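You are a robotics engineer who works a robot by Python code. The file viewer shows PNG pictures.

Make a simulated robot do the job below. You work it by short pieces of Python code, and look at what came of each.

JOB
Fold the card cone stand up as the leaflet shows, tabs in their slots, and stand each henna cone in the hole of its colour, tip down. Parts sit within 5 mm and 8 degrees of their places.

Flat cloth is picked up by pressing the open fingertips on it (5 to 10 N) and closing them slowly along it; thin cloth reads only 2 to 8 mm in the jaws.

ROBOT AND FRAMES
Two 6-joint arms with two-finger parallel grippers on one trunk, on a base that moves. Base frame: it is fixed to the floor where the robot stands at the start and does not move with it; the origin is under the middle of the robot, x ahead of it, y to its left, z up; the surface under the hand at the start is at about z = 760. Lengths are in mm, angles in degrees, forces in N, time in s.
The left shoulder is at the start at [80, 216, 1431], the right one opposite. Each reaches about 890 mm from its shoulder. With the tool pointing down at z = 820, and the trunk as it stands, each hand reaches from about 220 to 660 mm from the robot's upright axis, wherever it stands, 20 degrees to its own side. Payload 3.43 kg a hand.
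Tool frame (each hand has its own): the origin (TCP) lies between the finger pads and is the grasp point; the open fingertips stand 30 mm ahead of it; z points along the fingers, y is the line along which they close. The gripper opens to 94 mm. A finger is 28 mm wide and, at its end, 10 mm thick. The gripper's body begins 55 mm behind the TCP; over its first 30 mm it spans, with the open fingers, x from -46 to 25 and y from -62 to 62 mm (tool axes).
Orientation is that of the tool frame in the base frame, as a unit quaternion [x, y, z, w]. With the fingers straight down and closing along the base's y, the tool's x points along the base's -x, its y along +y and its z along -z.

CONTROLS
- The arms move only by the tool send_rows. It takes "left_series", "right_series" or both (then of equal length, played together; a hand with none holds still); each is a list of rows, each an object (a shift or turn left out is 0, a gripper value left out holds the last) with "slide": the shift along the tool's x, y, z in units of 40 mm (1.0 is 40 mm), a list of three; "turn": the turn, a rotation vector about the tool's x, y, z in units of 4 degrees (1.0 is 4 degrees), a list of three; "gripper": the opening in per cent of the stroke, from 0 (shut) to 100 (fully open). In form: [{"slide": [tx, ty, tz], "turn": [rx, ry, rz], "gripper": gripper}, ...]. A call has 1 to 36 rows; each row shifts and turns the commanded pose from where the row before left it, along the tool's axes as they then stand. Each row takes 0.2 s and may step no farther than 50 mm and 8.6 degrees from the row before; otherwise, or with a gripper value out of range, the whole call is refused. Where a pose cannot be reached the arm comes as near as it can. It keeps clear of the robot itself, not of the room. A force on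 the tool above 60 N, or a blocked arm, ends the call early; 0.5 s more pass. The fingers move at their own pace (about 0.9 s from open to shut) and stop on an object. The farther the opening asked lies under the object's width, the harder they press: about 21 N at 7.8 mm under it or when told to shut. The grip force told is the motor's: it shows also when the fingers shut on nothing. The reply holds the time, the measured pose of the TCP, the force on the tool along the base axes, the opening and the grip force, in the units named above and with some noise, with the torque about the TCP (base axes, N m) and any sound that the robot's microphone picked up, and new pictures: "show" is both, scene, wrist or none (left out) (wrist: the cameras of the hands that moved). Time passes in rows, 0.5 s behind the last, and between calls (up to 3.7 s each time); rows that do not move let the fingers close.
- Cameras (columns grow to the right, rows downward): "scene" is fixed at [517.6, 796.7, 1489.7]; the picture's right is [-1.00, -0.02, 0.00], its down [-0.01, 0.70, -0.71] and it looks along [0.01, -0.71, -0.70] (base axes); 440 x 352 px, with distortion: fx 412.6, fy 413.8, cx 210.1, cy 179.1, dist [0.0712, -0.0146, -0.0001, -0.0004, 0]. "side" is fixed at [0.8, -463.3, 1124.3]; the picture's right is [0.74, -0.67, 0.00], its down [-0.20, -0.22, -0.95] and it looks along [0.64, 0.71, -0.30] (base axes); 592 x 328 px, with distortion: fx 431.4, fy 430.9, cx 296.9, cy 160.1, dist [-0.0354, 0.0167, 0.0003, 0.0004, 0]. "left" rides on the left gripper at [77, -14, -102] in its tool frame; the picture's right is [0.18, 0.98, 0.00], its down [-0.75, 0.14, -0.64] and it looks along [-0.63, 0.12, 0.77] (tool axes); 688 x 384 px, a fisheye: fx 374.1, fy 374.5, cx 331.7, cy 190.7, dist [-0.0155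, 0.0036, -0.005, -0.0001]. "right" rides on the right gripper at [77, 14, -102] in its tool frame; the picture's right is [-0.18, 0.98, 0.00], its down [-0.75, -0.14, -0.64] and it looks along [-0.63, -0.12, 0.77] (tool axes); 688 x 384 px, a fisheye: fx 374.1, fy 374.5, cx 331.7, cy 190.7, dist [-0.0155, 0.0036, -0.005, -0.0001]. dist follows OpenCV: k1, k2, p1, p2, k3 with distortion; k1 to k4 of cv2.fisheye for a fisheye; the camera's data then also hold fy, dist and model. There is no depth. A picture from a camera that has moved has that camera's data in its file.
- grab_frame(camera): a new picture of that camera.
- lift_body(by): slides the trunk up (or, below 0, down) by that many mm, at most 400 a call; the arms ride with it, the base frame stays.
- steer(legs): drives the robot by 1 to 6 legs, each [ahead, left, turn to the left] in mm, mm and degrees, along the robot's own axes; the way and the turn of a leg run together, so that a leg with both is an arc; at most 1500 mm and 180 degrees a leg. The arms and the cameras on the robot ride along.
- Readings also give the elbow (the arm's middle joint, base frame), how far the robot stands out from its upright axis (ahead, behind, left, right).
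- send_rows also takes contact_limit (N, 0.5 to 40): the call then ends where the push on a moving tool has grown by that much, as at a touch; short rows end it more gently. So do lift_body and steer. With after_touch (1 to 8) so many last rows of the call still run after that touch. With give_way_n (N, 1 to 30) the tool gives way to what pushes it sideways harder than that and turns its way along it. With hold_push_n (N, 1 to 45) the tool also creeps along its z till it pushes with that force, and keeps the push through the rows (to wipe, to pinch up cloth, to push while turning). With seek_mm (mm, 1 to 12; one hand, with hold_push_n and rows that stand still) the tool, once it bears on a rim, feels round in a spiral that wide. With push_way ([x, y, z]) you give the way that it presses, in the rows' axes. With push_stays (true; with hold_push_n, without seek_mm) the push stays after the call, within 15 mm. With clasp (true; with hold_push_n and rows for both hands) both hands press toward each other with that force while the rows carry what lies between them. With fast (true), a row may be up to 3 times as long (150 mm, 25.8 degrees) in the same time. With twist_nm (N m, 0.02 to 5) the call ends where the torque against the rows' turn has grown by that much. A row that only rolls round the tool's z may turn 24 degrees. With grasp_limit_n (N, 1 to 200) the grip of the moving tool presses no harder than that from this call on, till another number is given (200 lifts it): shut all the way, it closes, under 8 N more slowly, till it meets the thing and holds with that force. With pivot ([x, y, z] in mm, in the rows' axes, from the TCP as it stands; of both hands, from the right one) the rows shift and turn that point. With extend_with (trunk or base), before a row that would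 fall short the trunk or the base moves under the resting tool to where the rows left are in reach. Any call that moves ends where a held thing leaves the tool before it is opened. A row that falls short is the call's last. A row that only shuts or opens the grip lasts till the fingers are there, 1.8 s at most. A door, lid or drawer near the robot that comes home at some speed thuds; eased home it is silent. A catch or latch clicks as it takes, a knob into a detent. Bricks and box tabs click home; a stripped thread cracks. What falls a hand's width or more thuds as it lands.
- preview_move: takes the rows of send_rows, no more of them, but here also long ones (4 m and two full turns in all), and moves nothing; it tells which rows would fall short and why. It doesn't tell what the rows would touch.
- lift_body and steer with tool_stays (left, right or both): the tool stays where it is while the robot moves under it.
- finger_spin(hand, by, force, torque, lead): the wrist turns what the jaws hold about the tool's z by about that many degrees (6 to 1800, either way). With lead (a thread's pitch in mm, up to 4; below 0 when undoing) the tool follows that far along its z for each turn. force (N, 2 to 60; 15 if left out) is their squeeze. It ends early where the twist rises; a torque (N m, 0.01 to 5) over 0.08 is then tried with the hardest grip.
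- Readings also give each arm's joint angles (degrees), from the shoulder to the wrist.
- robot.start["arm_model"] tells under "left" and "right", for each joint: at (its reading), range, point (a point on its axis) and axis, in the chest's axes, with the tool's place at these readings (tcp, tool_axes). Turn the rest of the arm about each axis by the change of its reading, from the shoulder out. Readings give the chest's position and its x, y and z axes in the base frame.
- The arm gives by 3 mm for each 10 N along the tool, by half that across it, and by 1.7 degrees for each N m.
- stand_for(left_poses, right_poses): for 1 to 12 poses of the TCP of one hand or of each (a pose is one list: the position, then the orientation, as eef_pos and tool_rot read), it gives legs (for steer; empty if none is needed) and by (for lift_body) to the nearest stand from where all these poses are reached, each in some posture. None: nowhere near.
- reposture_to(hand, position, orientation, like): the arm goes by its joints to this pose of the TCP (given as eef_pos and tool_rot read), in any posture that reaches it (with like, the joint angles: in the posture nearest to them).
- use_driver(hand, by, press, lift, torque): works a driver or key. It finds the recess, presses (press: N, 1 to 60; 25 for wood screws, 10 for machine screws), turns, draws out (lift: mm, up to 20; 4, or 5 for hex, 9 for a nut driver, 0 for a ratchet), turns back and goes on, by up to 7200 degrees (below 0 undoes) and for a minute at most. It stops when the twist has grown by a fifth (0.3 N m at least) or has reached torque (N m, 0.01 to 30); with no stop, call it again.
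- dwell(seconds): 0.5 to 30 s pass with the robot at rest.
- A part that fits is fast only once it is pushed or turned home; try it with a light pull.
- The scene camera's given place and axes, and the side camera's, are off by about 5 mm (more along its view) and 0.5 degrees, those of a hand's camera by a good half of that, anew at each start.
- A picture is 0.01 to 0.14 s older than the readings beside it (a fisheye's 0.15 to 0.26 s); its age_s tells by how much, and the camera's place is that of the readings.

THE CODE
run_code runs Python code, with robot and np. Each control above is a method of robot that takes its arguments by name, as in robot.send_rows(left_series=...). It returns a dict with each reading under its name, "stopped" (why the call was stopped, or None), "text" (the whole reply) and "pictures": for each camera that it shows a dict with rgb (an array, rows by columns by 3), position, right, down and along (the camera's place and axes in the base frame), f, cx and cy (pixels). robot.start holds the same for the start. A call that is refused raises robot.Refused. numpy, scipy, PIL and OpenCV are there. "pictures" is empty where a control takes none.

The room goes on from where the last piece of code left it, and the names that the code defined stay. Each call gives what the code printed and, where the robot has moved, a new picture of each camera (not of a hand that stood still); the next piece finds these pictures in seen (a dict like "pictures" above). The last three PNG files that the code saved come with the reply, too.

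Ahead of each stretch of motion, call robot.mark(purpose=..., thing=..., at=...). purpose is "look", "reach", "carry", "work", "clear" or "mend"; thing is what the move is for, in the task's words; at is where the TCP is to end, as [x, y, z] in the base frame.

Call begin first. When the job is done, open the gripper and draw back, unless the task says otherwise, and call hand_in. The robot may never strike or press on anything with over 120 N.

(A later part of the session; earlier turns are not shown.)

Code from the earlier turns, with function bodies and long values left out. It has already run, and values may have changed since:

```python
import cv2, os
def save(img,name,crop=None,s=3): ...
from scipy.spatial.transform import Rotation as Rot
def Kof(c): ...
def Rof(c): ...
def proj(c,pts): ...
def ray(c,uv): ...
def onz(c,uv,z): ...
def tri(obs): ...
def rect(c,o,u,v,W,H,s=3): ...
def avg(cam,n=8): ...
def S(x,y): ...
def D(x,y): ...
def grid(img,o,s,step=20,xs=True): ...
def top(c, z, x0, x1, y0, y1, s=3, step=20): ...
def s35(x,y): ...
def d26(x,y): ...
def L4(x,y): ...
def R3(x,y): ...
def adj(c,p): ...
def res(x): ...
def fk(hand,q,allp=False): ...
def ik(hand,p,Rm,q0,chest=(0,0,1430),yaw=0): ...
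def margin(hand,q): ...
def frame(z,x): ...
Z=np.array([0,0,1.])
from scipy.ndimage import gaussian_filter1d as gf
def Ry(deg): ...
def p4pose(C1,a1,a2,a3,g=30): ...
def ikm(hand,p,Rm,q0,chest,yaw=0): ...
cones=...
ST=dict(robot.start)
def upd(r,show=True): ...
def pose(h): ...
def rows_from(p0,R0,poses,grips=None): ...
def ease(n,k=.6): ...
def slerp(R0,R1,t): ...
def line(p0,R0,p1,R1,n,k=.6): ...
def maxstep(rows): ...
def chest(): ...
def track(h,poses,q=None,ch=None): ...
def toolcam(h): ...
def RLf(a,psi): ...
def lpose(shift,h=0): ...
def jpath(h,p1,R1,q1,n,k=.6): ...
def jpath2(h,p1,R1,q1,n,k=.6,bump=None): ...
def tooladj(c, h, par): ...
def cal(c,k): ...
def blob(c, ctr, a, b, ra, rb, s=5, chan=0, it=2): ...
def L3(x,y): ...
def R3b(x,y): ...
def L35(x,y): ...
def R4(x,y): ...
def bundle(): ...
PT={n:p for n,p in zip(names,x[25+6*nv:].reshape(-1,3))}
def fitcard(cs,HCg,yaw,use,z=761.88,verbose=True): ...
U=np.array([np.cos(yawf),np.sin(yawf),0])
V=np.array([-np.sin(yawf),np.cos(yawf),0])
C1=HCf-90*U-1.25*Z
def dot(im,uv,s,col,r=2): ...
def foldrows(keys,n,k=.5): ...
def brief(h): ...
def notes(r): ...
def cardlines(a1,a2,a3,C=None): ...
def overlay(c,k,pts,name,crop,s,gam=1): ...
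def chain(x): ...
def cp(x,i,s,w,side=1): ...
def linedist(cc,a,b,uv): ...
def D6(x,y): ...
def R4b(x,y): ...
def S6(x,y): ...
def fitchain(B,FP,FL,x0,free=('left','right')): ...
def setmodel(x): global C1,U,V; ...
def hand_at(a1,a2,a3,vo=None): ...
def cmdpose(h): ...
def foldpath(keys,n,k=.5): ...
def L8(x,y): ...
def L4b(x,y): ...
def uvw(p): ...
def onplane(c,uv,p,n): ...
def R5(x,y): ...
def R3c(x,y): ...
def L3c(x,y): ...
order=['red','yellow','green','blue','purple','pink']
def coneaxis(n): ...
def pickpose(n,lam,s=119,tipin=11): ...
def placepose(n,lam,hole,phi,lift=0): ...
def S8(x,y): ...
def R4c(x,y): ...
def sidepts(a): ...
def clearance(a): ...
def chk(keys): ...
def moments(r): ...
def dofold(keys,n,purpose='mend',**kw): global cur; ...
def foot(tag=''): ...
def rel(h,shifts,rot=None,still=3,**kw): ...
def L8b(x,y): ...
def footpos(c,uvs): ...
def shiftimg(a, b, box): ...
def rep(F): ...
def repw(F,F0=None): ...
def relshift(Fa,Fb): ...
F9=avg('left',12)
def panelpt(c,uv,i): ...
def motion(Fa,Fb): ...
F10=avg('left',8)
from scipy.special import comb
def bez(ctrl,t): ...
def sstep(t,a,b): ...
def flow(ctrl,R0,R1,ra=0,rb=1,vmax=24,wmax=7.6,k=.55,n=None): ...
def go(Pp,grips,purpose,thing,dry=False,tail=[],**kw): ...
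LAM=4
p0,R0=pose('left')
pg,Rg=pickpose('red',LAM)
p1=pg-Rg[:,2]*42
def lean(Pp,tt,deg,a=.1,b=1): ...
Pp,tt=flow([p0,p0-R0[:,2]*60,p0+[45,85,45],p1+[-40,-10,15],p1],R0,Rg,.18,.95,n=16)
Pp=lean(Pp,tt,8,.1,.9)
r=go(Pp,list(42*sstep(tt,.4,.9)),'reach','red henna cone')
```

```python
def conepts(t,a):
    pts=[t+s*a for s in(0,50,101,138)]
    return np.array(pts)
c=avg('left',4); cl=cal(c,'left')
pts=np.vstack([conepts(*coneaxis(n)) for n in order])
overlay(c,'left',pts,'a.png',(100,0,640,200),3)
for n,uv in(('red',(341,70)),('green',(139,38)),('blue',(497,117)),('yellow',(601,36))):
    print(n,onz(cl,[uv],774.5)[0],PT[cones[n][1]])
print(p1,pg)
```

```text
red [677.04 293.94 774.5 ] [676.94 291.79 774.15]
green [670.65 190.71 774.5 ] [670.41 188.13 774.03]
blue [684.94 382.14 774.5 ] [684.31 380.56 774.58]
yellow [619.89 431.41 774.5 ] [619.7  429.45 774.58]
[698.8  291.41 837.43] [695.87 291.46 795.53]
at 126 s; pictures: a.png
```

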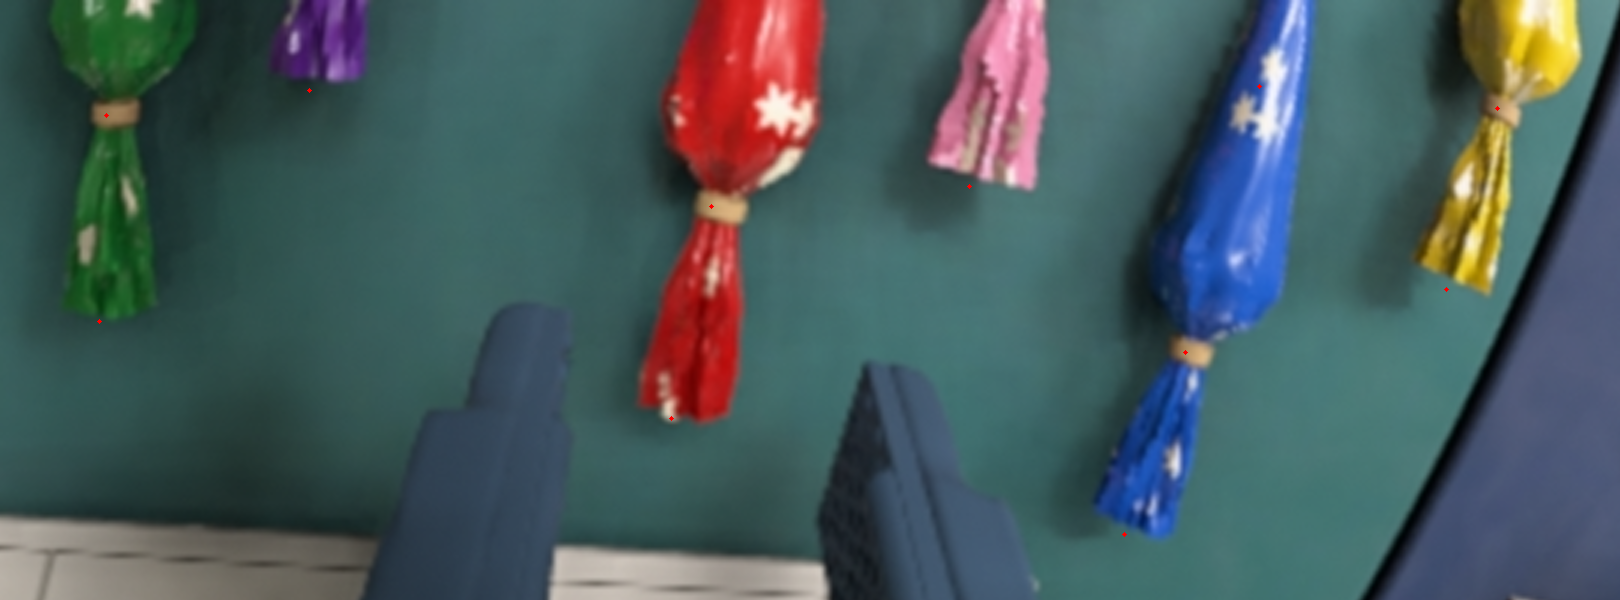

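```python
p0,R0=pose('left'); pg=pg+[0.2,2.1,0]
Pp=line(p0,R0,pg,Rg,5,.8)
r=go(Pp,[None,None,38,34,30],'reach','red henna cone',tail=[{'gripper':0},{'gripper':0}])
c=avg('left',3); save(c,'a.png',(200,0,480,200),4)
```

```text
7 rows [11.8  0. ] min margin [ 92.  93.  64. 163.   9. 156.] ik 0.0
left [695.6, 292.4, 794.4] [0.009, 0.999, 0.0, -0.032] F [-0.2, -0.5, 0.4] [0.25, -0.04, 0.37] T [-0.02, -0.04, -0.01] open 15.2 21.2 q [15.1, 29.5, 0.0, 67.0, -0.9, -100.1, -16.3]
   right F [-0.8, -0.1, 6.4] [492.1, -129.3, 790.1]
   t: 127.8
   left_mean force: [0.25, -0.04, 0.37]
   right_mean force: [-0.82, 0.27, 6.28]
   right_still pressing with: 6
at 128 s; pictures: scene, left, side, a.png
```

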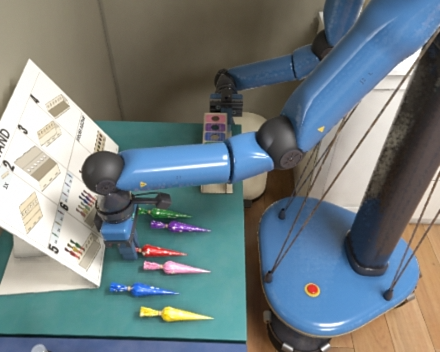

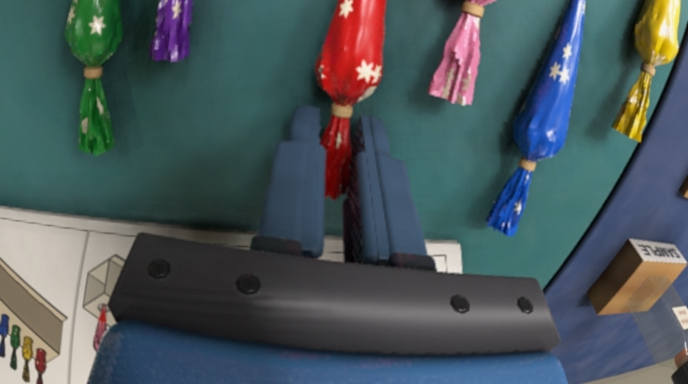

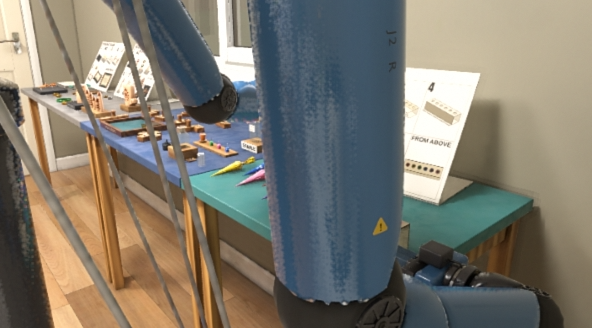

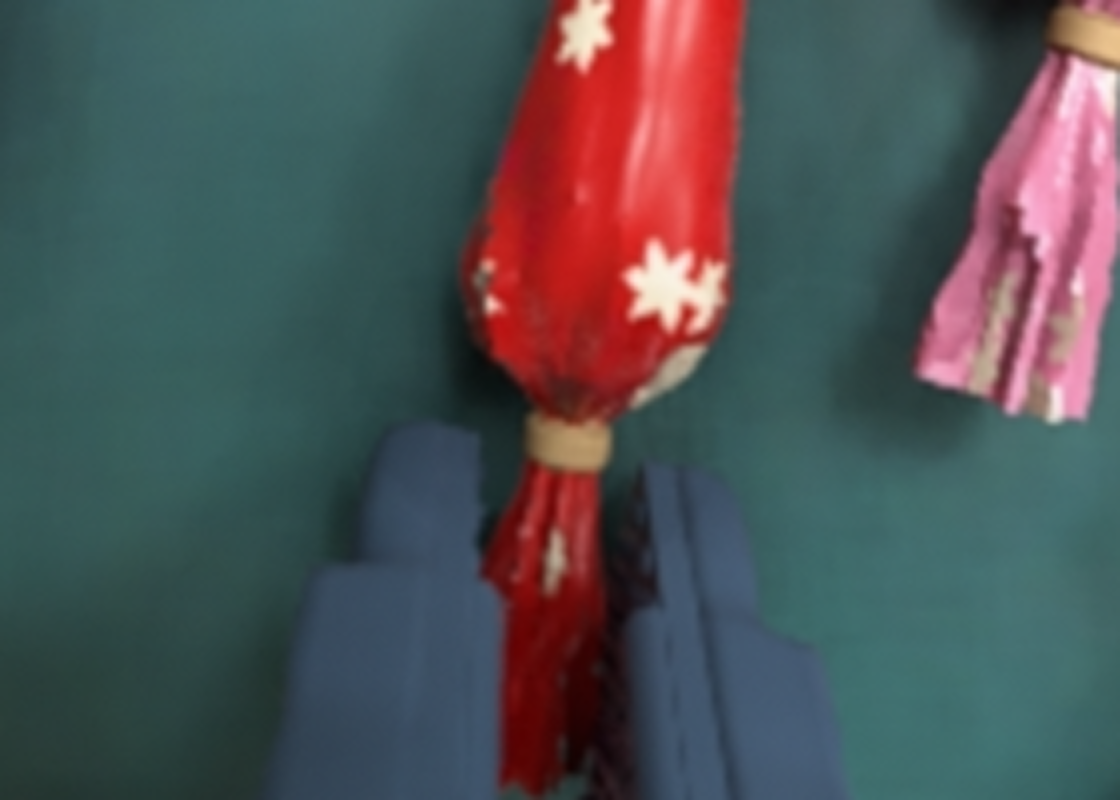

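```python
HOLE=[C1-30*U+V*(95-38*i)+61*Z for i in range(6)]
def grabbed(n,off=(0,0,0)):
    t,a=coneaxis(n); p,Rm=pose('left'); tl=Rm.T@(t+np.array(off)-p); al=Rm.T@a; return tl,al
def upright(tl,al,tip,phi=0):
    # hand pose that puts the cone's tip at tip, its axis vertical
    hd=np.array([np.cos(np.radians(phi)),np.sin(np.radians(phi)),0])
    zl=np.array([0,0,1.]); a_=frame(al,zl); b_=frame(Z,hd); Rn=b_@a_.T
    return tip-Rn@tl,Rn
tl,al=grabbed('red',(0.2,2.1,0)); print(tl,al)
p0,R0=pose('left'); p1,R1=upright(tl,al,HOLE[0]+16*Z)
Pp,tt=flow([p0,p0+[-5,0,75],p1+[70,90,15],p1+[0,0,12],p1],R0,R1,.06,.93,vmax=26)
for (p,Rm),t in zip(Pp,tt): print(round(t,2),(p+Rm@tl).round(),end=' ')
print(); Q,E=track('left',Pp); print(Q[:,[3,4,5,6]].round().T)
PpRest=Pp[6:]
r=go(Pp[:6],None,'carry','red henna cone')
pl,Rl=pose('left'); pts=conepts(pl+Rl@tl,Rl@al)
overlay(avg('scene',3),'scene',pts,'a.png',(80,130,260,280),6); overlay(avg('left',3),'left',pts,'b.png',(200,0,480,200),4)
```

```text
[116.34   1.12  41.58] [-0.98  0.   -0.2 ]
0.03 [575. 295. 771.] 0.08 [572. 292. 782.] 0.12 [568. 287. 791.] 0.17 [563. 279. 800.] 0.22 [556. 268. 807.] 0.27 [549. 256. 814.] 0.32 [542. 242. 819.] 0.37 [536. 227. 824.] 0.43 [530. 211. 827.] 0.48 [526. 194. 831.] 0.54 [523. 177. 833.] 0.6 [521. 160. 836.] 0.66 [520. 144. 838.] 0.72 [520. 129. 840.] 0.78 [521. 115. 841.] 0.84 [523. 105. 842.] 0.9 [525.  96. 841.] 1.0 [525.  91. 838.] 
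[[  69.   73.   80.   87.   96.  104.  112.  119.  126.  132.  137.  140.  142.  143.  142.  140.  138.  137.]
 [  -1.   -1.   -0.    1.    2.    3.    4.    5.    5.    5.    4.    1.   -3.  -10.  -21.  -35.  -49.  -56.]
 [-102. -104. -106. -107. -107. -107. -105. -103.  -98.  -92.  -84.  -74.  -63.  -53.  -44.  -39.  -36.  -36.]
 [ -16.  -16.  -16.  -15.  -14.  -13.  -12.  -10.   -9.   -7.   -5.   -1.    3.   11.   21.   35.   49.   56.]]
6 rows [23.   4.8] min margin [ 92.  81.  43. 161.   8. 156.] ik 0.0
left [655.1, 251.7, 879.7] [0.009, 0.994, 0.003, 0.108] F [0.1, -0.1, 0.2] [0.25, -0.04, 0.37] T [0.02, 0.0, -0.01] open 15.2 21.0 q [13.1, 15.1, 0.0, 104.3, 2.7, -107.3, -13.0]
   right F [-1.3, 0.3, 5.9] [492.1, -129.3, 790.1]
   t: 129.6
   right_still pressing with: 6
at 130 s; pictures: scene, left, side, a.png, b.png
```

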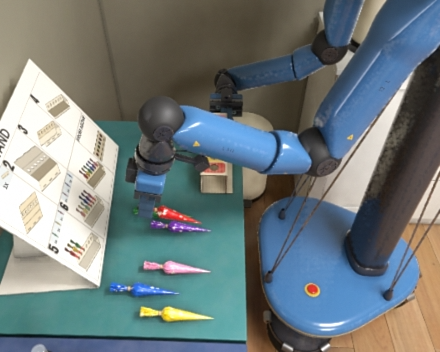

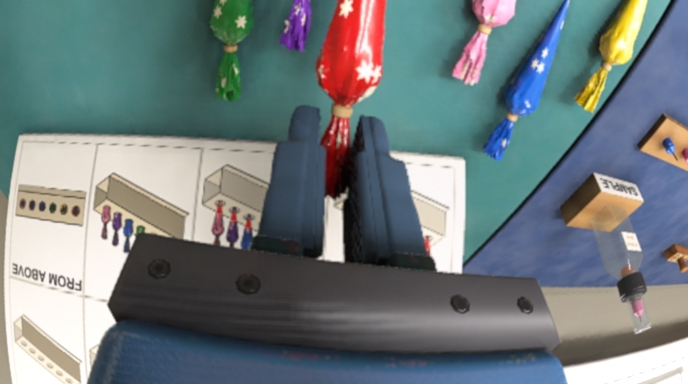

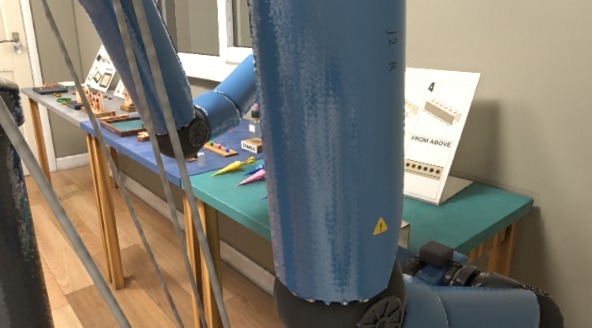

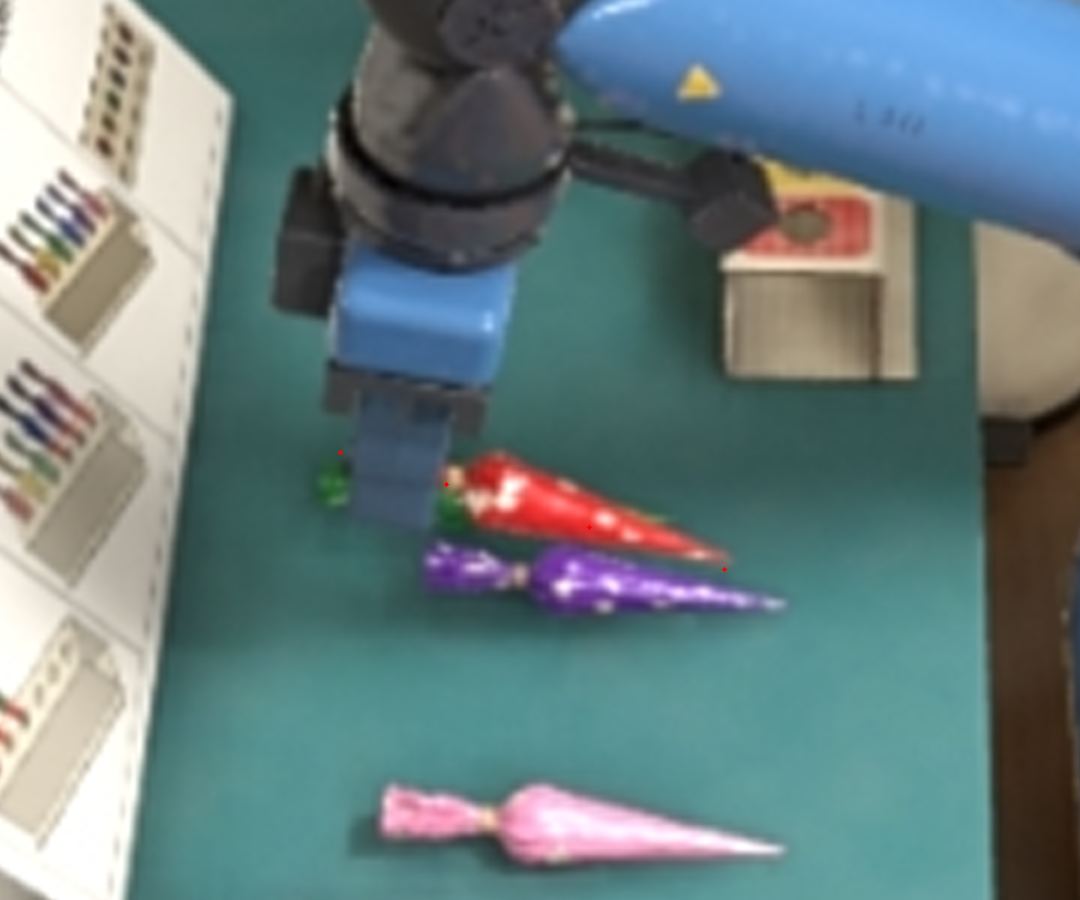

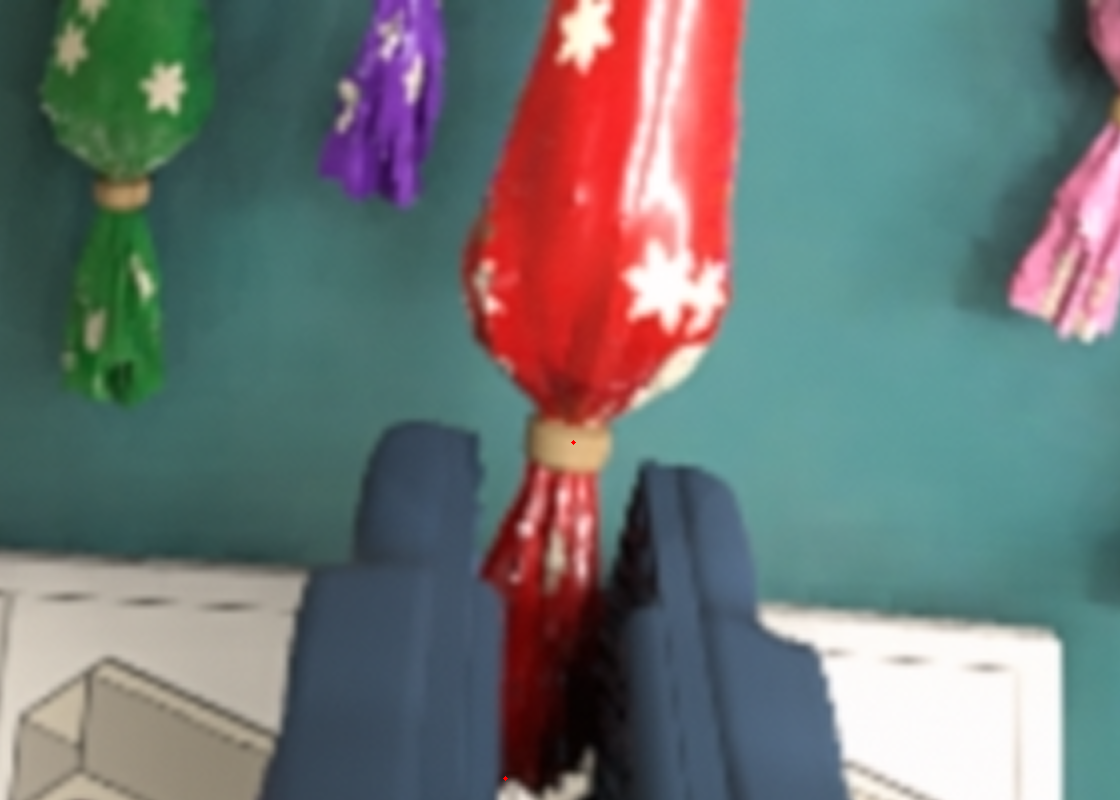

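```python
r=go(PpRest,None,'carry','red henna cone')
def hovercheck(i,tl,al):
    global Bs
    pl,Rl=pose('left'); tip=pl+Rl@tl; print('tip',tip,'hole',HOLE[i],'axis',Rl@al)
    Bs={k:avg(k,5) for k in('scene','left','side')}
    pts=np.vstack([conepts(tip,Rl@al),HOLE])
    overlay(Bs['scene'],'scene',pts,'a.png',(180,85,260,205),10); overlay(Bs['left'],'left',pts,'b.png',(200,0,480,200),3)
hovercheck(0,tl,al)
```

```text
12 rows [25.4  6.7] min margin [ 77.  28.   4. 108.   9. 115.] ik 0.0
left [505.0, 90.1, 963.4] [-0.003, 0.775, -0.002, 0.631] F [-0.4, 0.6, 1.5] [0.25, -0.04, 0.37] T [-0.03, -0.01, 0.01] open 15.2 21.3 q [-30.2, -38.0, 0.0, 137.6, -55.1, -36.9, 56.1]
   right F [-1.6, 0.1, 5.6] [492.2, -129.3, 790.1]
   t: 132.4
   right_still pressing with: 6
tip [522.14  90.42 841.04] hole [524.51  91.44 821.88] axis [0.   0.01 1.  ]
at 132 s; pictures: scene, left, side, a.png, b.png
```

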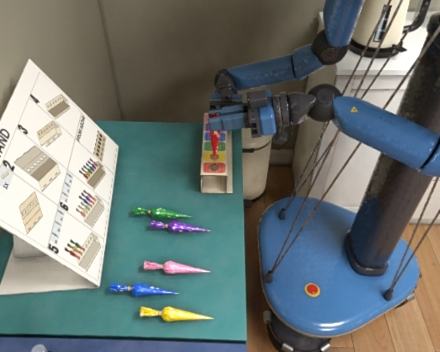

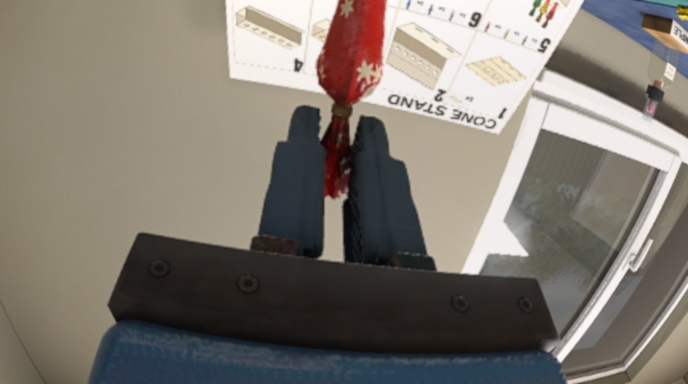

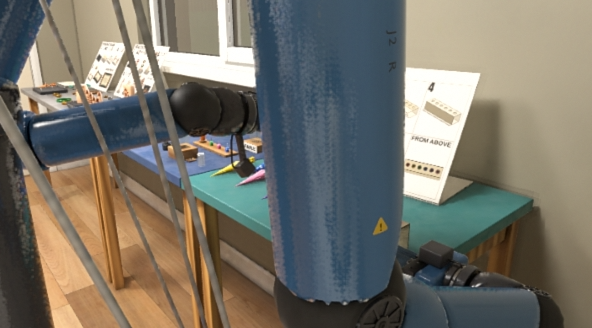

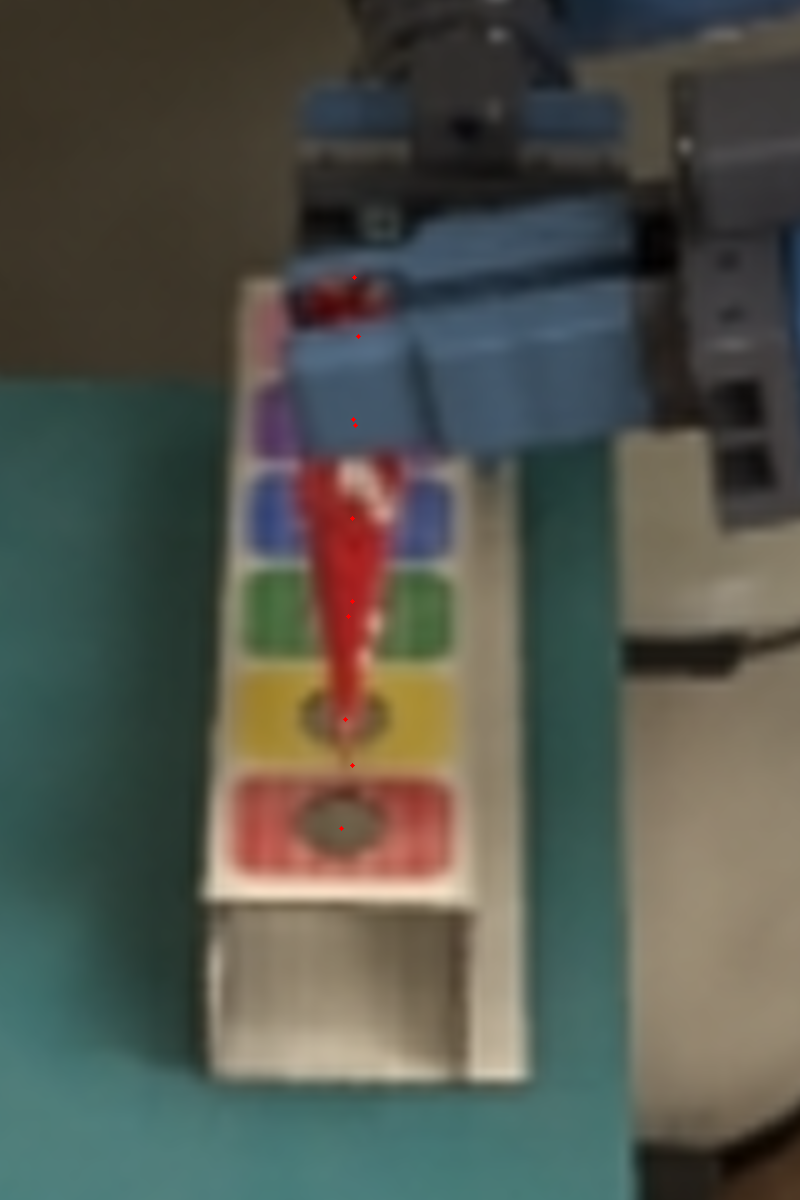

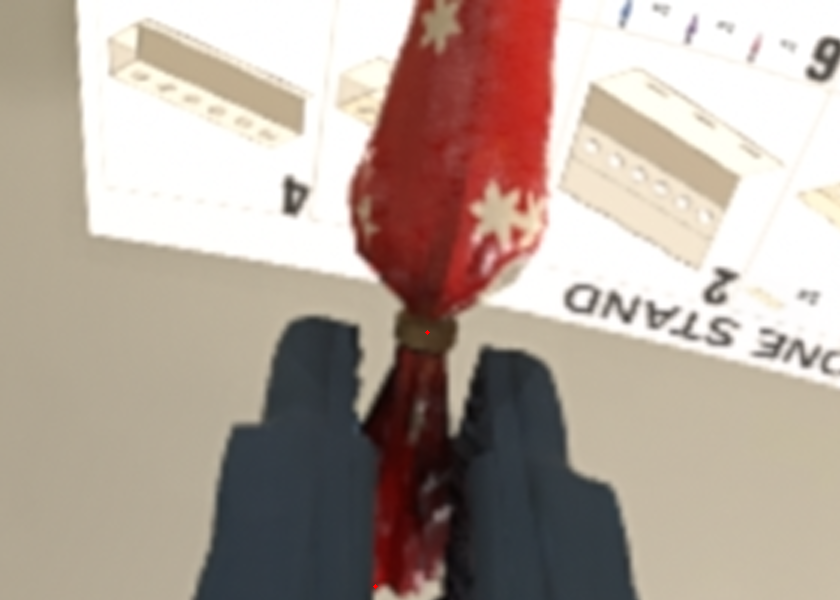

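```python
p0,R0=pose('left'); d=np.array([1.2,0,0])
Pp=[(p0+d*min(1,t*4)-Z*60*t,R0) for t in ease(6,.6)]
r=go(Pp,None,'carry','red henna cone')
Bs['scene']=avg('scene',4); pl,Rl=pose('left'); overlay(Bs['scene'],'scene',np.vstack([conepts(pl+Rl@tl,Rl@al),HOLE]),'a.png',(180,105,260,205),10)
if abs(ST['left_wrist_force'][2])<2.5:
    p0,R0=pose('left')
    r=go([(p0-Z*s,R0) for s in(4,8,11,13.5,15.5,17.5,19.5,21.5)],None,'carry','red henna cone',contact_limit=2)
    pl,Rl=pose('left'); print(pl+Rl@tl); Bs['scene']=avg('scene',4);overlay(Bs['scene'],'scene',np.vstack([conepts(pl+Rl@tl,Rl@al),HOLE]),'b.png',(180,105,260,205),10)
```

```text
6 rows [12.7  0. ] min margin [76. 28. 11. 95. 78. 99.] ik 0.0
left [507.9, 88.6, 903.1] [-0.002, 0.776, -0.002, 0.631] F [-0.6, -0.6, -0.8] [0.25, -0.04, 0.37] T [0.0, 0.04, -0.01] open 15.2 20.7 q [-30.4, -37.1, 0.0, 126.5, -68.3, -32.3, 72.0]
   right F [0.1, 0.4, 6.2] [492.2, -129.3, 790.1]
   t: 134.1
   right_still pressing with: 6
8 rows [4. 0.] min margin [76. 29. 21. 90. 83. 93.] ik 0.0
left [507.6, 90.7, 885.1] [-0.003, 0.776, -0.002, 0.631] F [0.1, -0.7, 0.7] [0.25, -0.04, 0.37] T [-0.06, -0.02, -0.02] open 15.2 20.5 q [-29.8, -36.7, 0.0, 123.1, -72.7, -30.7, 77.2]
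   right F [-0.3, 0.2, 6.7] [492.2, -129.2, 790.2]
   t: 136.1
   right_still pressing with: 6
   stopped in row 8 (left hand): the force on the tool changed by as much as was asked; the commanded pose now lies on the row's line, as far along as the tool got
[524.58  91.02 762.72]
at 136 s; pictures: scene, right, left, side, a.png, b.png
```

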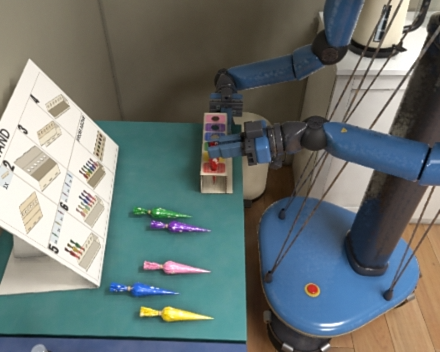

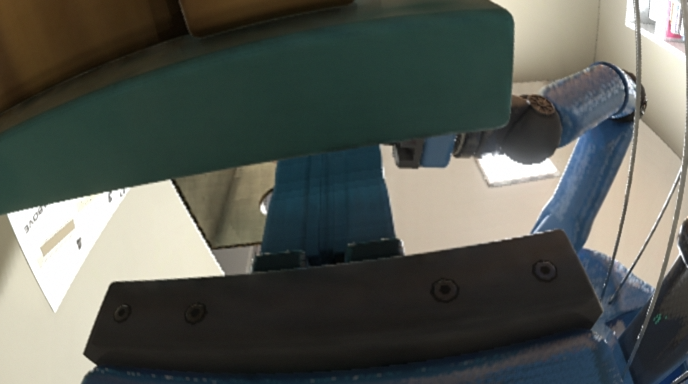

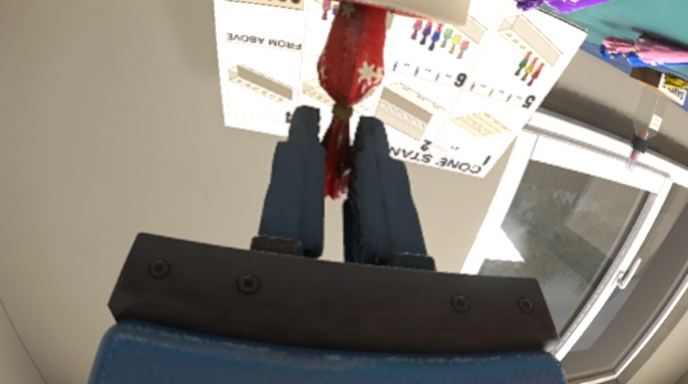

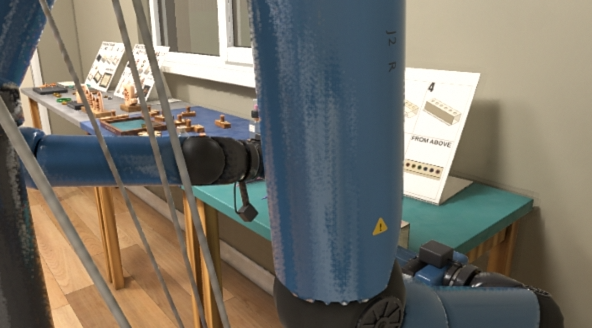

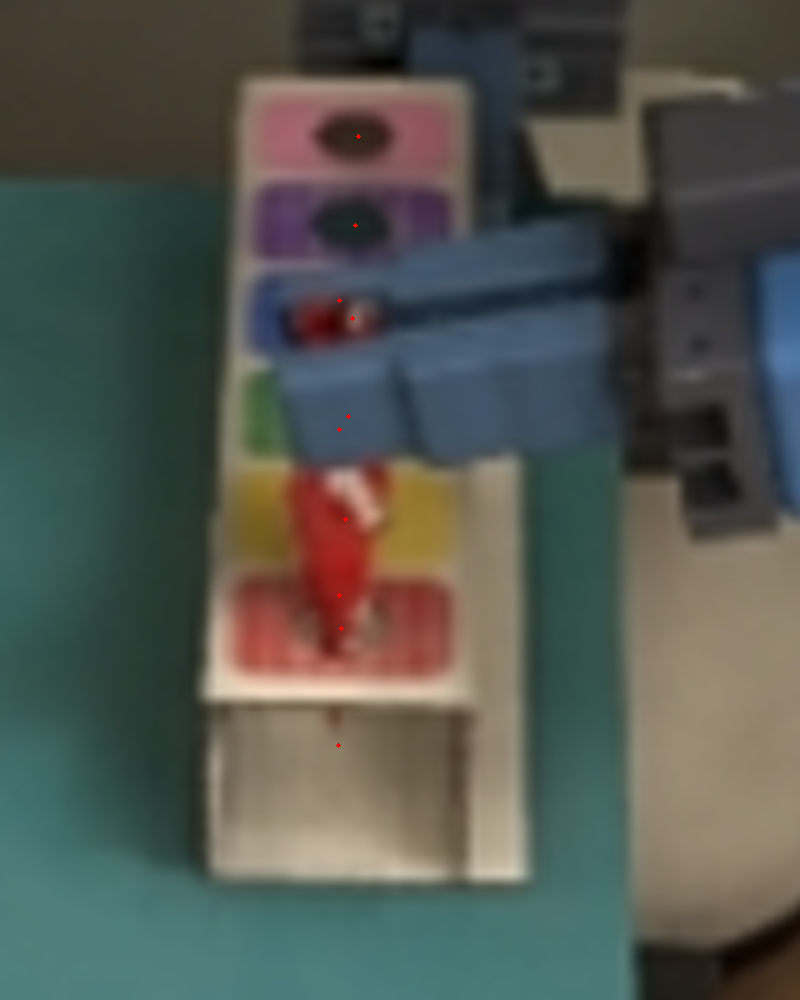

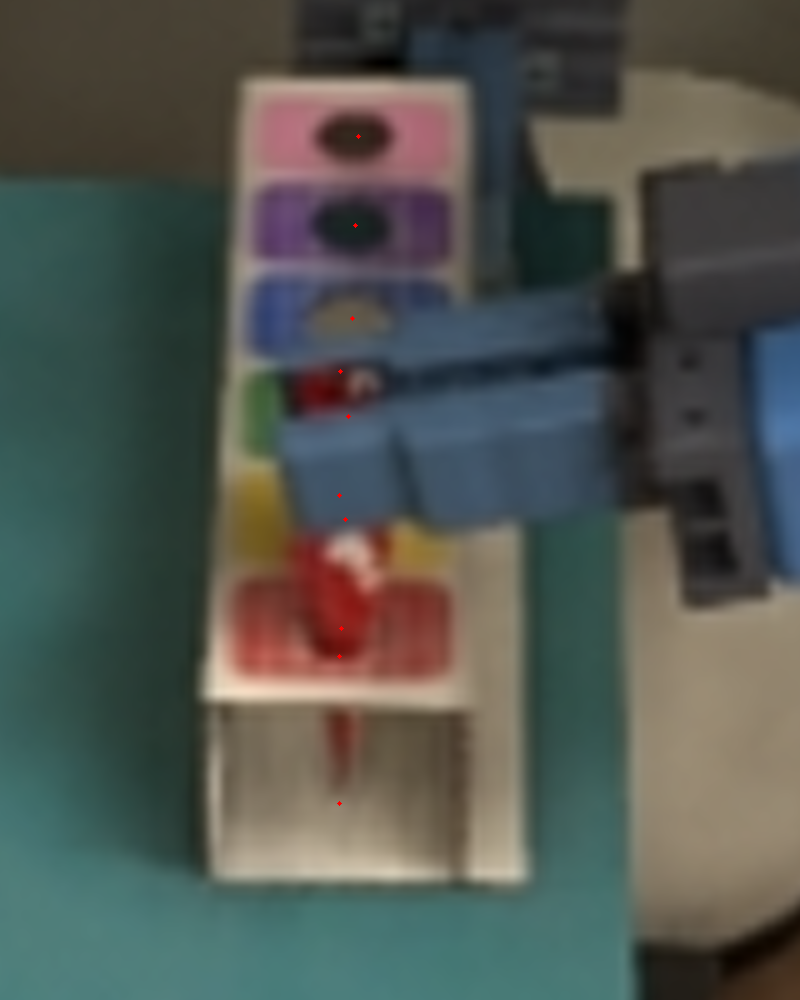

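```python
placed=[0]
def handpts(op):
    h=op/2; pts=[(x,s*(h+w),z) for x in(-14,0,14) for s in(-1,1) for w,z in((0,30),(10,30),(0,15),(10,15),(0,0),(14.5,0),(14.5,-25),(0,-25))]
    pts+=[(x,y,z) for x in(-46,25) for y in(-50,0,50) for z in(-55,-110)]+[(77+a,-14+b,-102+c) for a in(-20,20) for b in(-20,20) for c in(-20,20)]
    return np.array(pts,float)
def conerad(s): return np.interp(s,[0,86,100,138],[1,14.5,5,10.5])
def clear(Pp,ops,extra=None):
    out=[]
    for (p,Rm),op in zip(Pp,ops):
        pts=handpts(op*.94)
        if extra is not None: pts=np.vstack([pts,extra])
        w=p+pts@Rm.T; d=99
        for i in placed:
            s=np.clip(w[:,2]-762,60,138); d=min(d,(np.hypot(np.maximum(np.linalg.norm(w[:,:2]-HOLE[i][:2],axis=1)-conerad(s),0),w[:,2]-762-s)).min())
        q=np.c_[(w-C1)@U,(w-C1)@V,w[:,2]-C1[2]]; e=np.maximum(np.abs(q-[-30,0,30])-[31,120.3,31],0); ds=np.linalg.norm(e,axis=1).min()
        out.append((round(d),round(ds),round(w[w[:,0]>445,2].min()-760)))
    return out
def tonext(n,name_prev):
    p0,R0=pose('left'); pg,Rg=pickpose(n,LAM); pg=pg+[0,2,0]; p1=pg-Rg[:,2]*36
    back=p0-R0[:,2]*30
    Pa=[(p0-R0[:,2]*s,R0) for s in(5,15)]
    a=Pa[-1][0]
    Pb,tt=flow([a,a-R0[:,2]*45+[0,5,0],np.array([a[0]-45,215,a[2]+5]),p1+[-50,-15,15],p1],R0,Rg,.2,.97,vmax=36,k=.45)
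    Pp=Pa+Pb; g=[29,29]+list(29+13*sstep(tt,.5,.9))
    print(clear(Pp,g)); return Pp,g,pg,Rg
Pp,g,pg,Rg=tonext('yellow','red')
go(Pp,g,'reach','yellow henna cone',dry=True)
```

```text
[(4, 44, 106), (3, 46, 108), (5, 49, 111), (12, 50, 112), (28, 46, 108), (51, 52, 103), (77, 69, 97), (99, 92, 91), (99, 118, 85), (99, 144, 79), (99, 166, 72), (99, 191, 67), (99, 214, 61), (99, 235, 56), (99, 254, 51), (99, 270, 46), (99, 281, 41)]
17 rows [33.   7.6] min margin [73. 20. 12. 86.  7. 89.] ik 0.0
left hand would fall short: row 7, 8, 9, 10, 11, 12, 13, 14, 15, 16, 17 (row 7: the arm would meet the robot's body; short by 24.0 mm and 6.0 degrees; another posture of the arm reaches the last pose; with extend_with the robot looks for a place from which the rows are in reach)
at 136 s; pictures: scene, side
```

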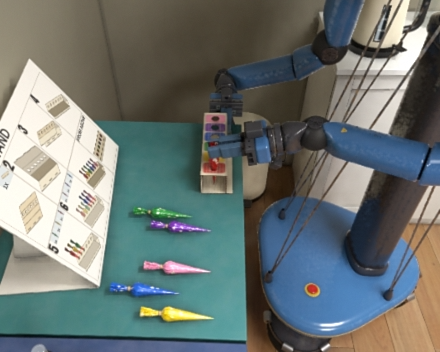

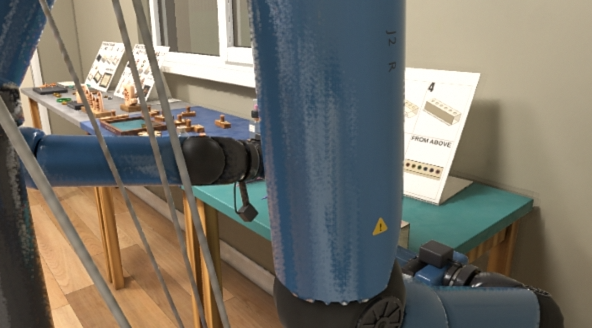

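```python
def tonext(n,back=14,up=40):
    p0,R0=pose('left'); pg,Rg=pickpose(n,LAM); pg=pg+[0,2,0]; p1=pg-Rg[:,2]*36
    d=-R0[:,2]*back+Z*up
    Pa=[(p0+d*s,R0) for s in(.15,.45,.85)]
    a=Pa[-1][0]
    Pb,tt=flow([a,a+[0,15,38],np.array([a[0]+45,175,a[2]+35]),p1+[-25,-20,50],p1],R0,Rg,.08,.95,vmax=36,k=.4)
    Pp=Pa+Pb; g=[29,29,29]+list(29+13*sstep(tt,.5,.9))
    print(clear(Pp,g)); return Pp,g,pg,Rg
Pp,g,pg,Rg=tonext('yellow')
go(Pp,g,'reach','yellow henna cone',dry=True)
```

```text
[(3, 50, 112), (4, 63, 124), (3, 80, 142), (14, 92, 154), (18, 96, 158), (20, 96, 158), (33, 94, 155), (54, 95, 150), (77, 103, 143), (99, 118, 135), (99, 139, 125), (99, 164, 115), (99, 190, 104), (99, 216, 93), (99, 239, 81), (99, 257, 69), (99, 272, 55), (99, 281, 41)]
18 rows [35.4  7.5] min margin [74. 26.  4. 92.  3. 96.] ik 0.0
every row is in reach
at 136 s; pictures: scene, side
```

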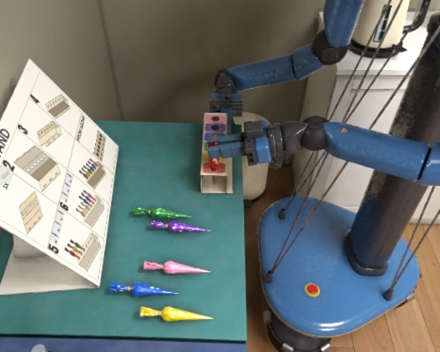

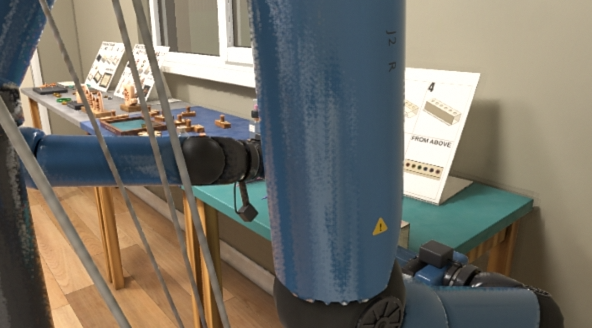

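```python
def release(n,op=32):
    robot.mark(purpose='clear',thing=n+' henna cone',at=ST['left_eef_pos'])
    r=upd(robot.send_rows(left_series=[{'gripper':op}]),False); notes(r)
def bandcheck(n):
    c=avg('left',3); cl=cal(c,'left'); b=PT[cones[n][1]]; uv=proj(cl,b+[0,2,0])[0]
    im=c['rgb'].astype(float); x0,y0=int(uv[0])-18,max(int(uv[1])-14,0); w=im[y0:y0+28,x0:x0+36]
    R_,G_,B_=w[...,0],w[...,1],w[...,2]
    m=((R_>G_*1.08)&(R_<G_*1.5)&(G_>B_*1.12)&(G_<B_*1.75)&(R_>70)).astype(np.uint8)
    m=cv2.morphologyEx(m,cv2.MORPH_OPEN,np.ones((3,3),np.uint8))
    k,lab,st,ce=cv2.connectedComponentsWithStats(m); j=1+np.argmax(st[1:,4]); q=ce[j]+[x0,y0]
    p=onz(cl,[q],774.5)[0]; print(n,'band',q,st[j,4],'offset',p-b)
    overlay(c,'left',np.vstack([conepts(*coneaxis(n)),p]),'a.png',(200,0,480,200),3); return (p-b)*[1,1,0]
release('red')
Pp,g,pg,Rg=tonext('yellow'); g=[max(32,x) for x in g]
r=go(Pp,g,'reach','yellow henna cone')
off=bandcheck('yellow'); save(avg('scene',4),'b.png',(180,105,260,205),8)
```

```text
t: 136.9
   left_mean force: [-0.09, -0.28, 0.23]
   right_mean force: [-0.22, 0.32, 6.02]
   right_still pressing with: 6
[(3, 49, 111), (4, 62, 124), (3, 79, 141), (14, 92, 154), (18, 96, 157), (20, 96, 157), (33, 94, 155), (54, 95, 150), (77, 103, 143), (99, 118, 135), (99, 139, 125), (99, 164, 115), (99, 190, 104), (99, 216, 93), (99, 239, 81), (99, 257, 69), (99, 272, 55), (99, 281, 41)]
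18 rows [35.4  7.5] min margin [74. 26.  4. 92.  3. 96.] ik 0.0
left [640.6, 432.9, 834.5] [0.009, 0.999, 0.001, -0.036] F [0.4, -0.2, 0.2] [-0.09, -0.28, 0.23] T [-0.02, 0.0, -0.03] open 39.2 0.0 q [31.2, 31.1, 0.0, 71.6, -2.3, -106.2, -32.7]
   right F [0.6, 0.3, 5.1] [492.2, -129.3, 790.1]
   t: 141.0
   right_still pressing with: 6
yellow band [334.21  72.7 ] 155 offset [ 1.11  1.57 -0.08]
at 141 s; pictures: scene, right, left, side, a.png, b.png
```

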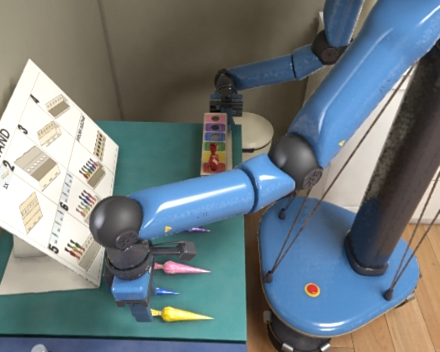

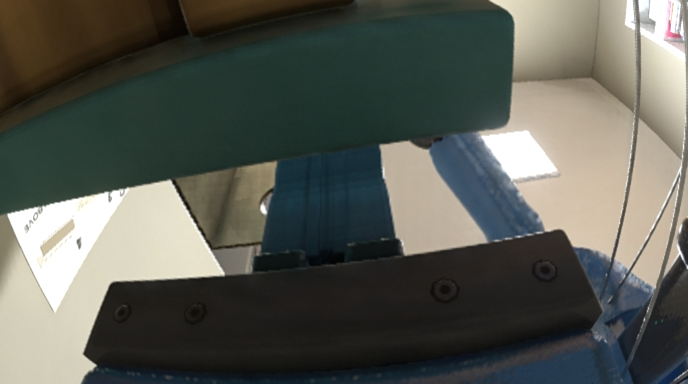

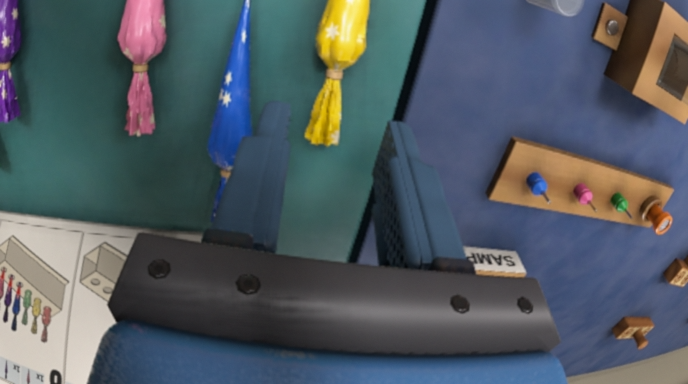

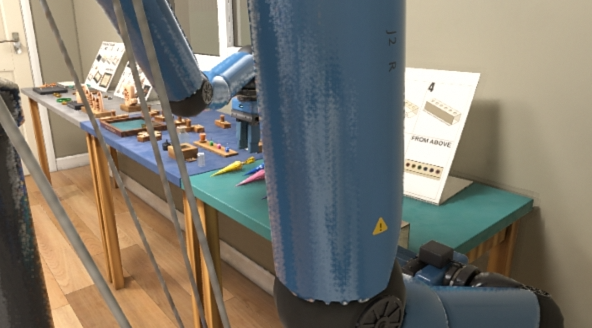

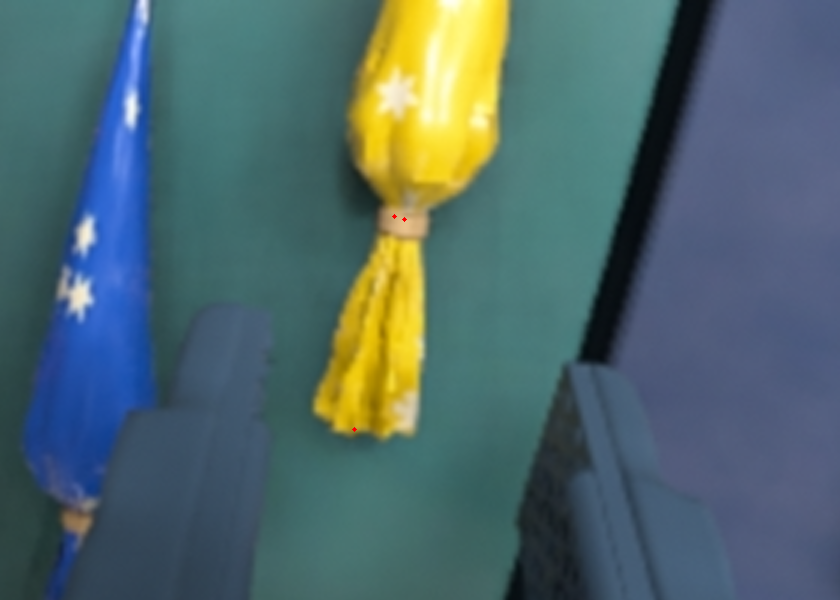

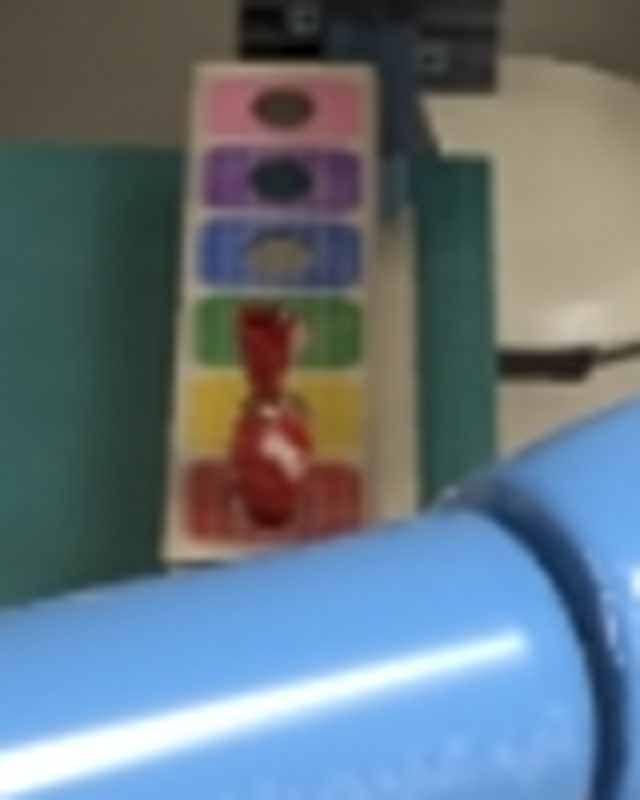

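```python
def pick(n,off):
    p0,R0=pose('left'); pg,Rg=pickpose(n,LAM); pg=pg+off
    r=go(line(p0,R0,pg,Rg,4,.8),[None,38,34,31],'reach',n+' henna cone',tail=[{'gripper':0}])
    t,a=coneaxis(n); p,Rm=pose('left'); tl,al=grabbed(n,off)
    tl=tl-np.array([0,(tl+119*al)[1],0])   # the pads centre the tail
    return tl,al
def carrypath(i,tl,al,xb=50):
    p0,R0=pose('left'); tip1=HOLE[i]+15*Z; p1,R1=upright(tl,al,tip1); tip0=p0+R0@tl
    ctrl=[tip0,tip0+[0,-3,55],np.array([565,max(tip0[1]-80,150),850]),np.array([tip1[0]+xb+15,min(120,tip1[1]+110),845]),tip1+[xb+10,-5,8],tip1]
    td=np.linspace(0,1,300); tp=bez(ctrl,td); j=np.argmax(tp[:,1]<105); rb=min(td[j],.8)
    Rs=[slerp(R0,R1,a) for a in sstep(td,.03,rb)]; pd=np.array([q-Rm@tl for q,Rm in zip(tp,Rs)])
    ang=np.degrees(Rot.from_matrix(R0.T@R1).magnitude())
    ds=gf(np.maximum(np.linalg.norm(np.diff(pd,axis=0),axis=1)/30,np.diff(sstep(td,.03,rb))*ang/7.2),10,mode='nearest'); s=np.r_[0,np.cumsum(ds)]
    n=int(np.ceil(s[-1]*1.3))+1; tt=np.interp(ease(n,.65)*s[-1],s,td)
    Pp=[]
    for q,a in zip(bez(ctrl,tt),sstep(tt,.03,rb)): Rm=slerp(R0,R1,a); Pp.append((q-Rm@tl,Rm))
    e1=np.array([0,1,0.]); e2=np.cross(al,e1)
    ex=np.array([tl+s_*al+conerad(s_)*(np.cos(w)*e1+np.sin(w)*e2) for s_ in range(0,139,10) for w in np.arange(0,6.2,.8)])
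    cl_=clear(Pp,[16]*n,ex); print(cl_)
    return Pp,min(c[0] for c in cl_),min(c[1] for c in cl_)
tl,al=pick('yellow',off); print(tl,al)
Pp,c1_,c2_=carrypath(1,tl,al)
if c1_>=7 and c2_>=10 and 10<ST['left_opening']<22:
    r=go(Pp,None,'carry','yellow henna cone')
    if r: hovercheck(1,tl,al)
```

```text
5 rows [12.5  0.1] min margin [ 76.  93.  64. 162.  10. 139.] ik 0.0
left [642.9, 427.4, 794.2] [0.012, 0.999, -0.001, -0.032] F [0.0, 0.3, 0.6] [-0.09, -0.28, 0.23] T [-0.01, 0.05, 0.02] open 15.1 21.3 q [30.8, 30.4, 0.0, 65.8, -2.0, -99.3, -32.4]
   right F [-0.6, -1.2, 7.2] [492.2, -129.3, 790.1]
   t: 142.6
   right_still pressing with: 6
[119.11  -0.52  41.08] [-0.98  0.   -0.2 ]
[(99, 271, 6), (99, 270, 16), (99, 267, 25), (99, 262, 34), (99, 255, 42), (99, 247, 50), (99, 236, 56), (99, 223, 62), (99, 204, 67), (99, 181, 71), (99, 157, 75), (99, 132, 78), (99, 107, 80), (80, 82, 81), (64, 59, 82), (56, 39, 83), (39, 27, 83), (25, 24, 83), (20, 22, 82), (19, 19, 81), (20, 18, 80), (19, 16, 78), (17, 15, 77)]
23 rows [28.4  6.2] min margin [ 65.  33.   9. 102.  10. 110.] ik 0.0
left [509.1, 53.5, 960.4] [0.001, 0.775, 0.002, 0.632] F [-0.3, -0.2, -0.8] [-0.09, -0.28, 0.23] T [-0.03, 0.0, -0.03] open 15.1 20.7 q [-42.0, -32.9, 0.0, 134.9, -62.0, -48.2, 61.7]
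   right F [-1.0, 0.0, 6.3] [492.2, -129.3, 790.1]
   t: 147.7
   right_still pressing with: 6
tip [525.37  53.54 835.46] hole [524.04  53.44 821.88] axis [ 0. -0.  1.]
at 148 s; pictures: scene, right, left, side, a.png, b.png
```

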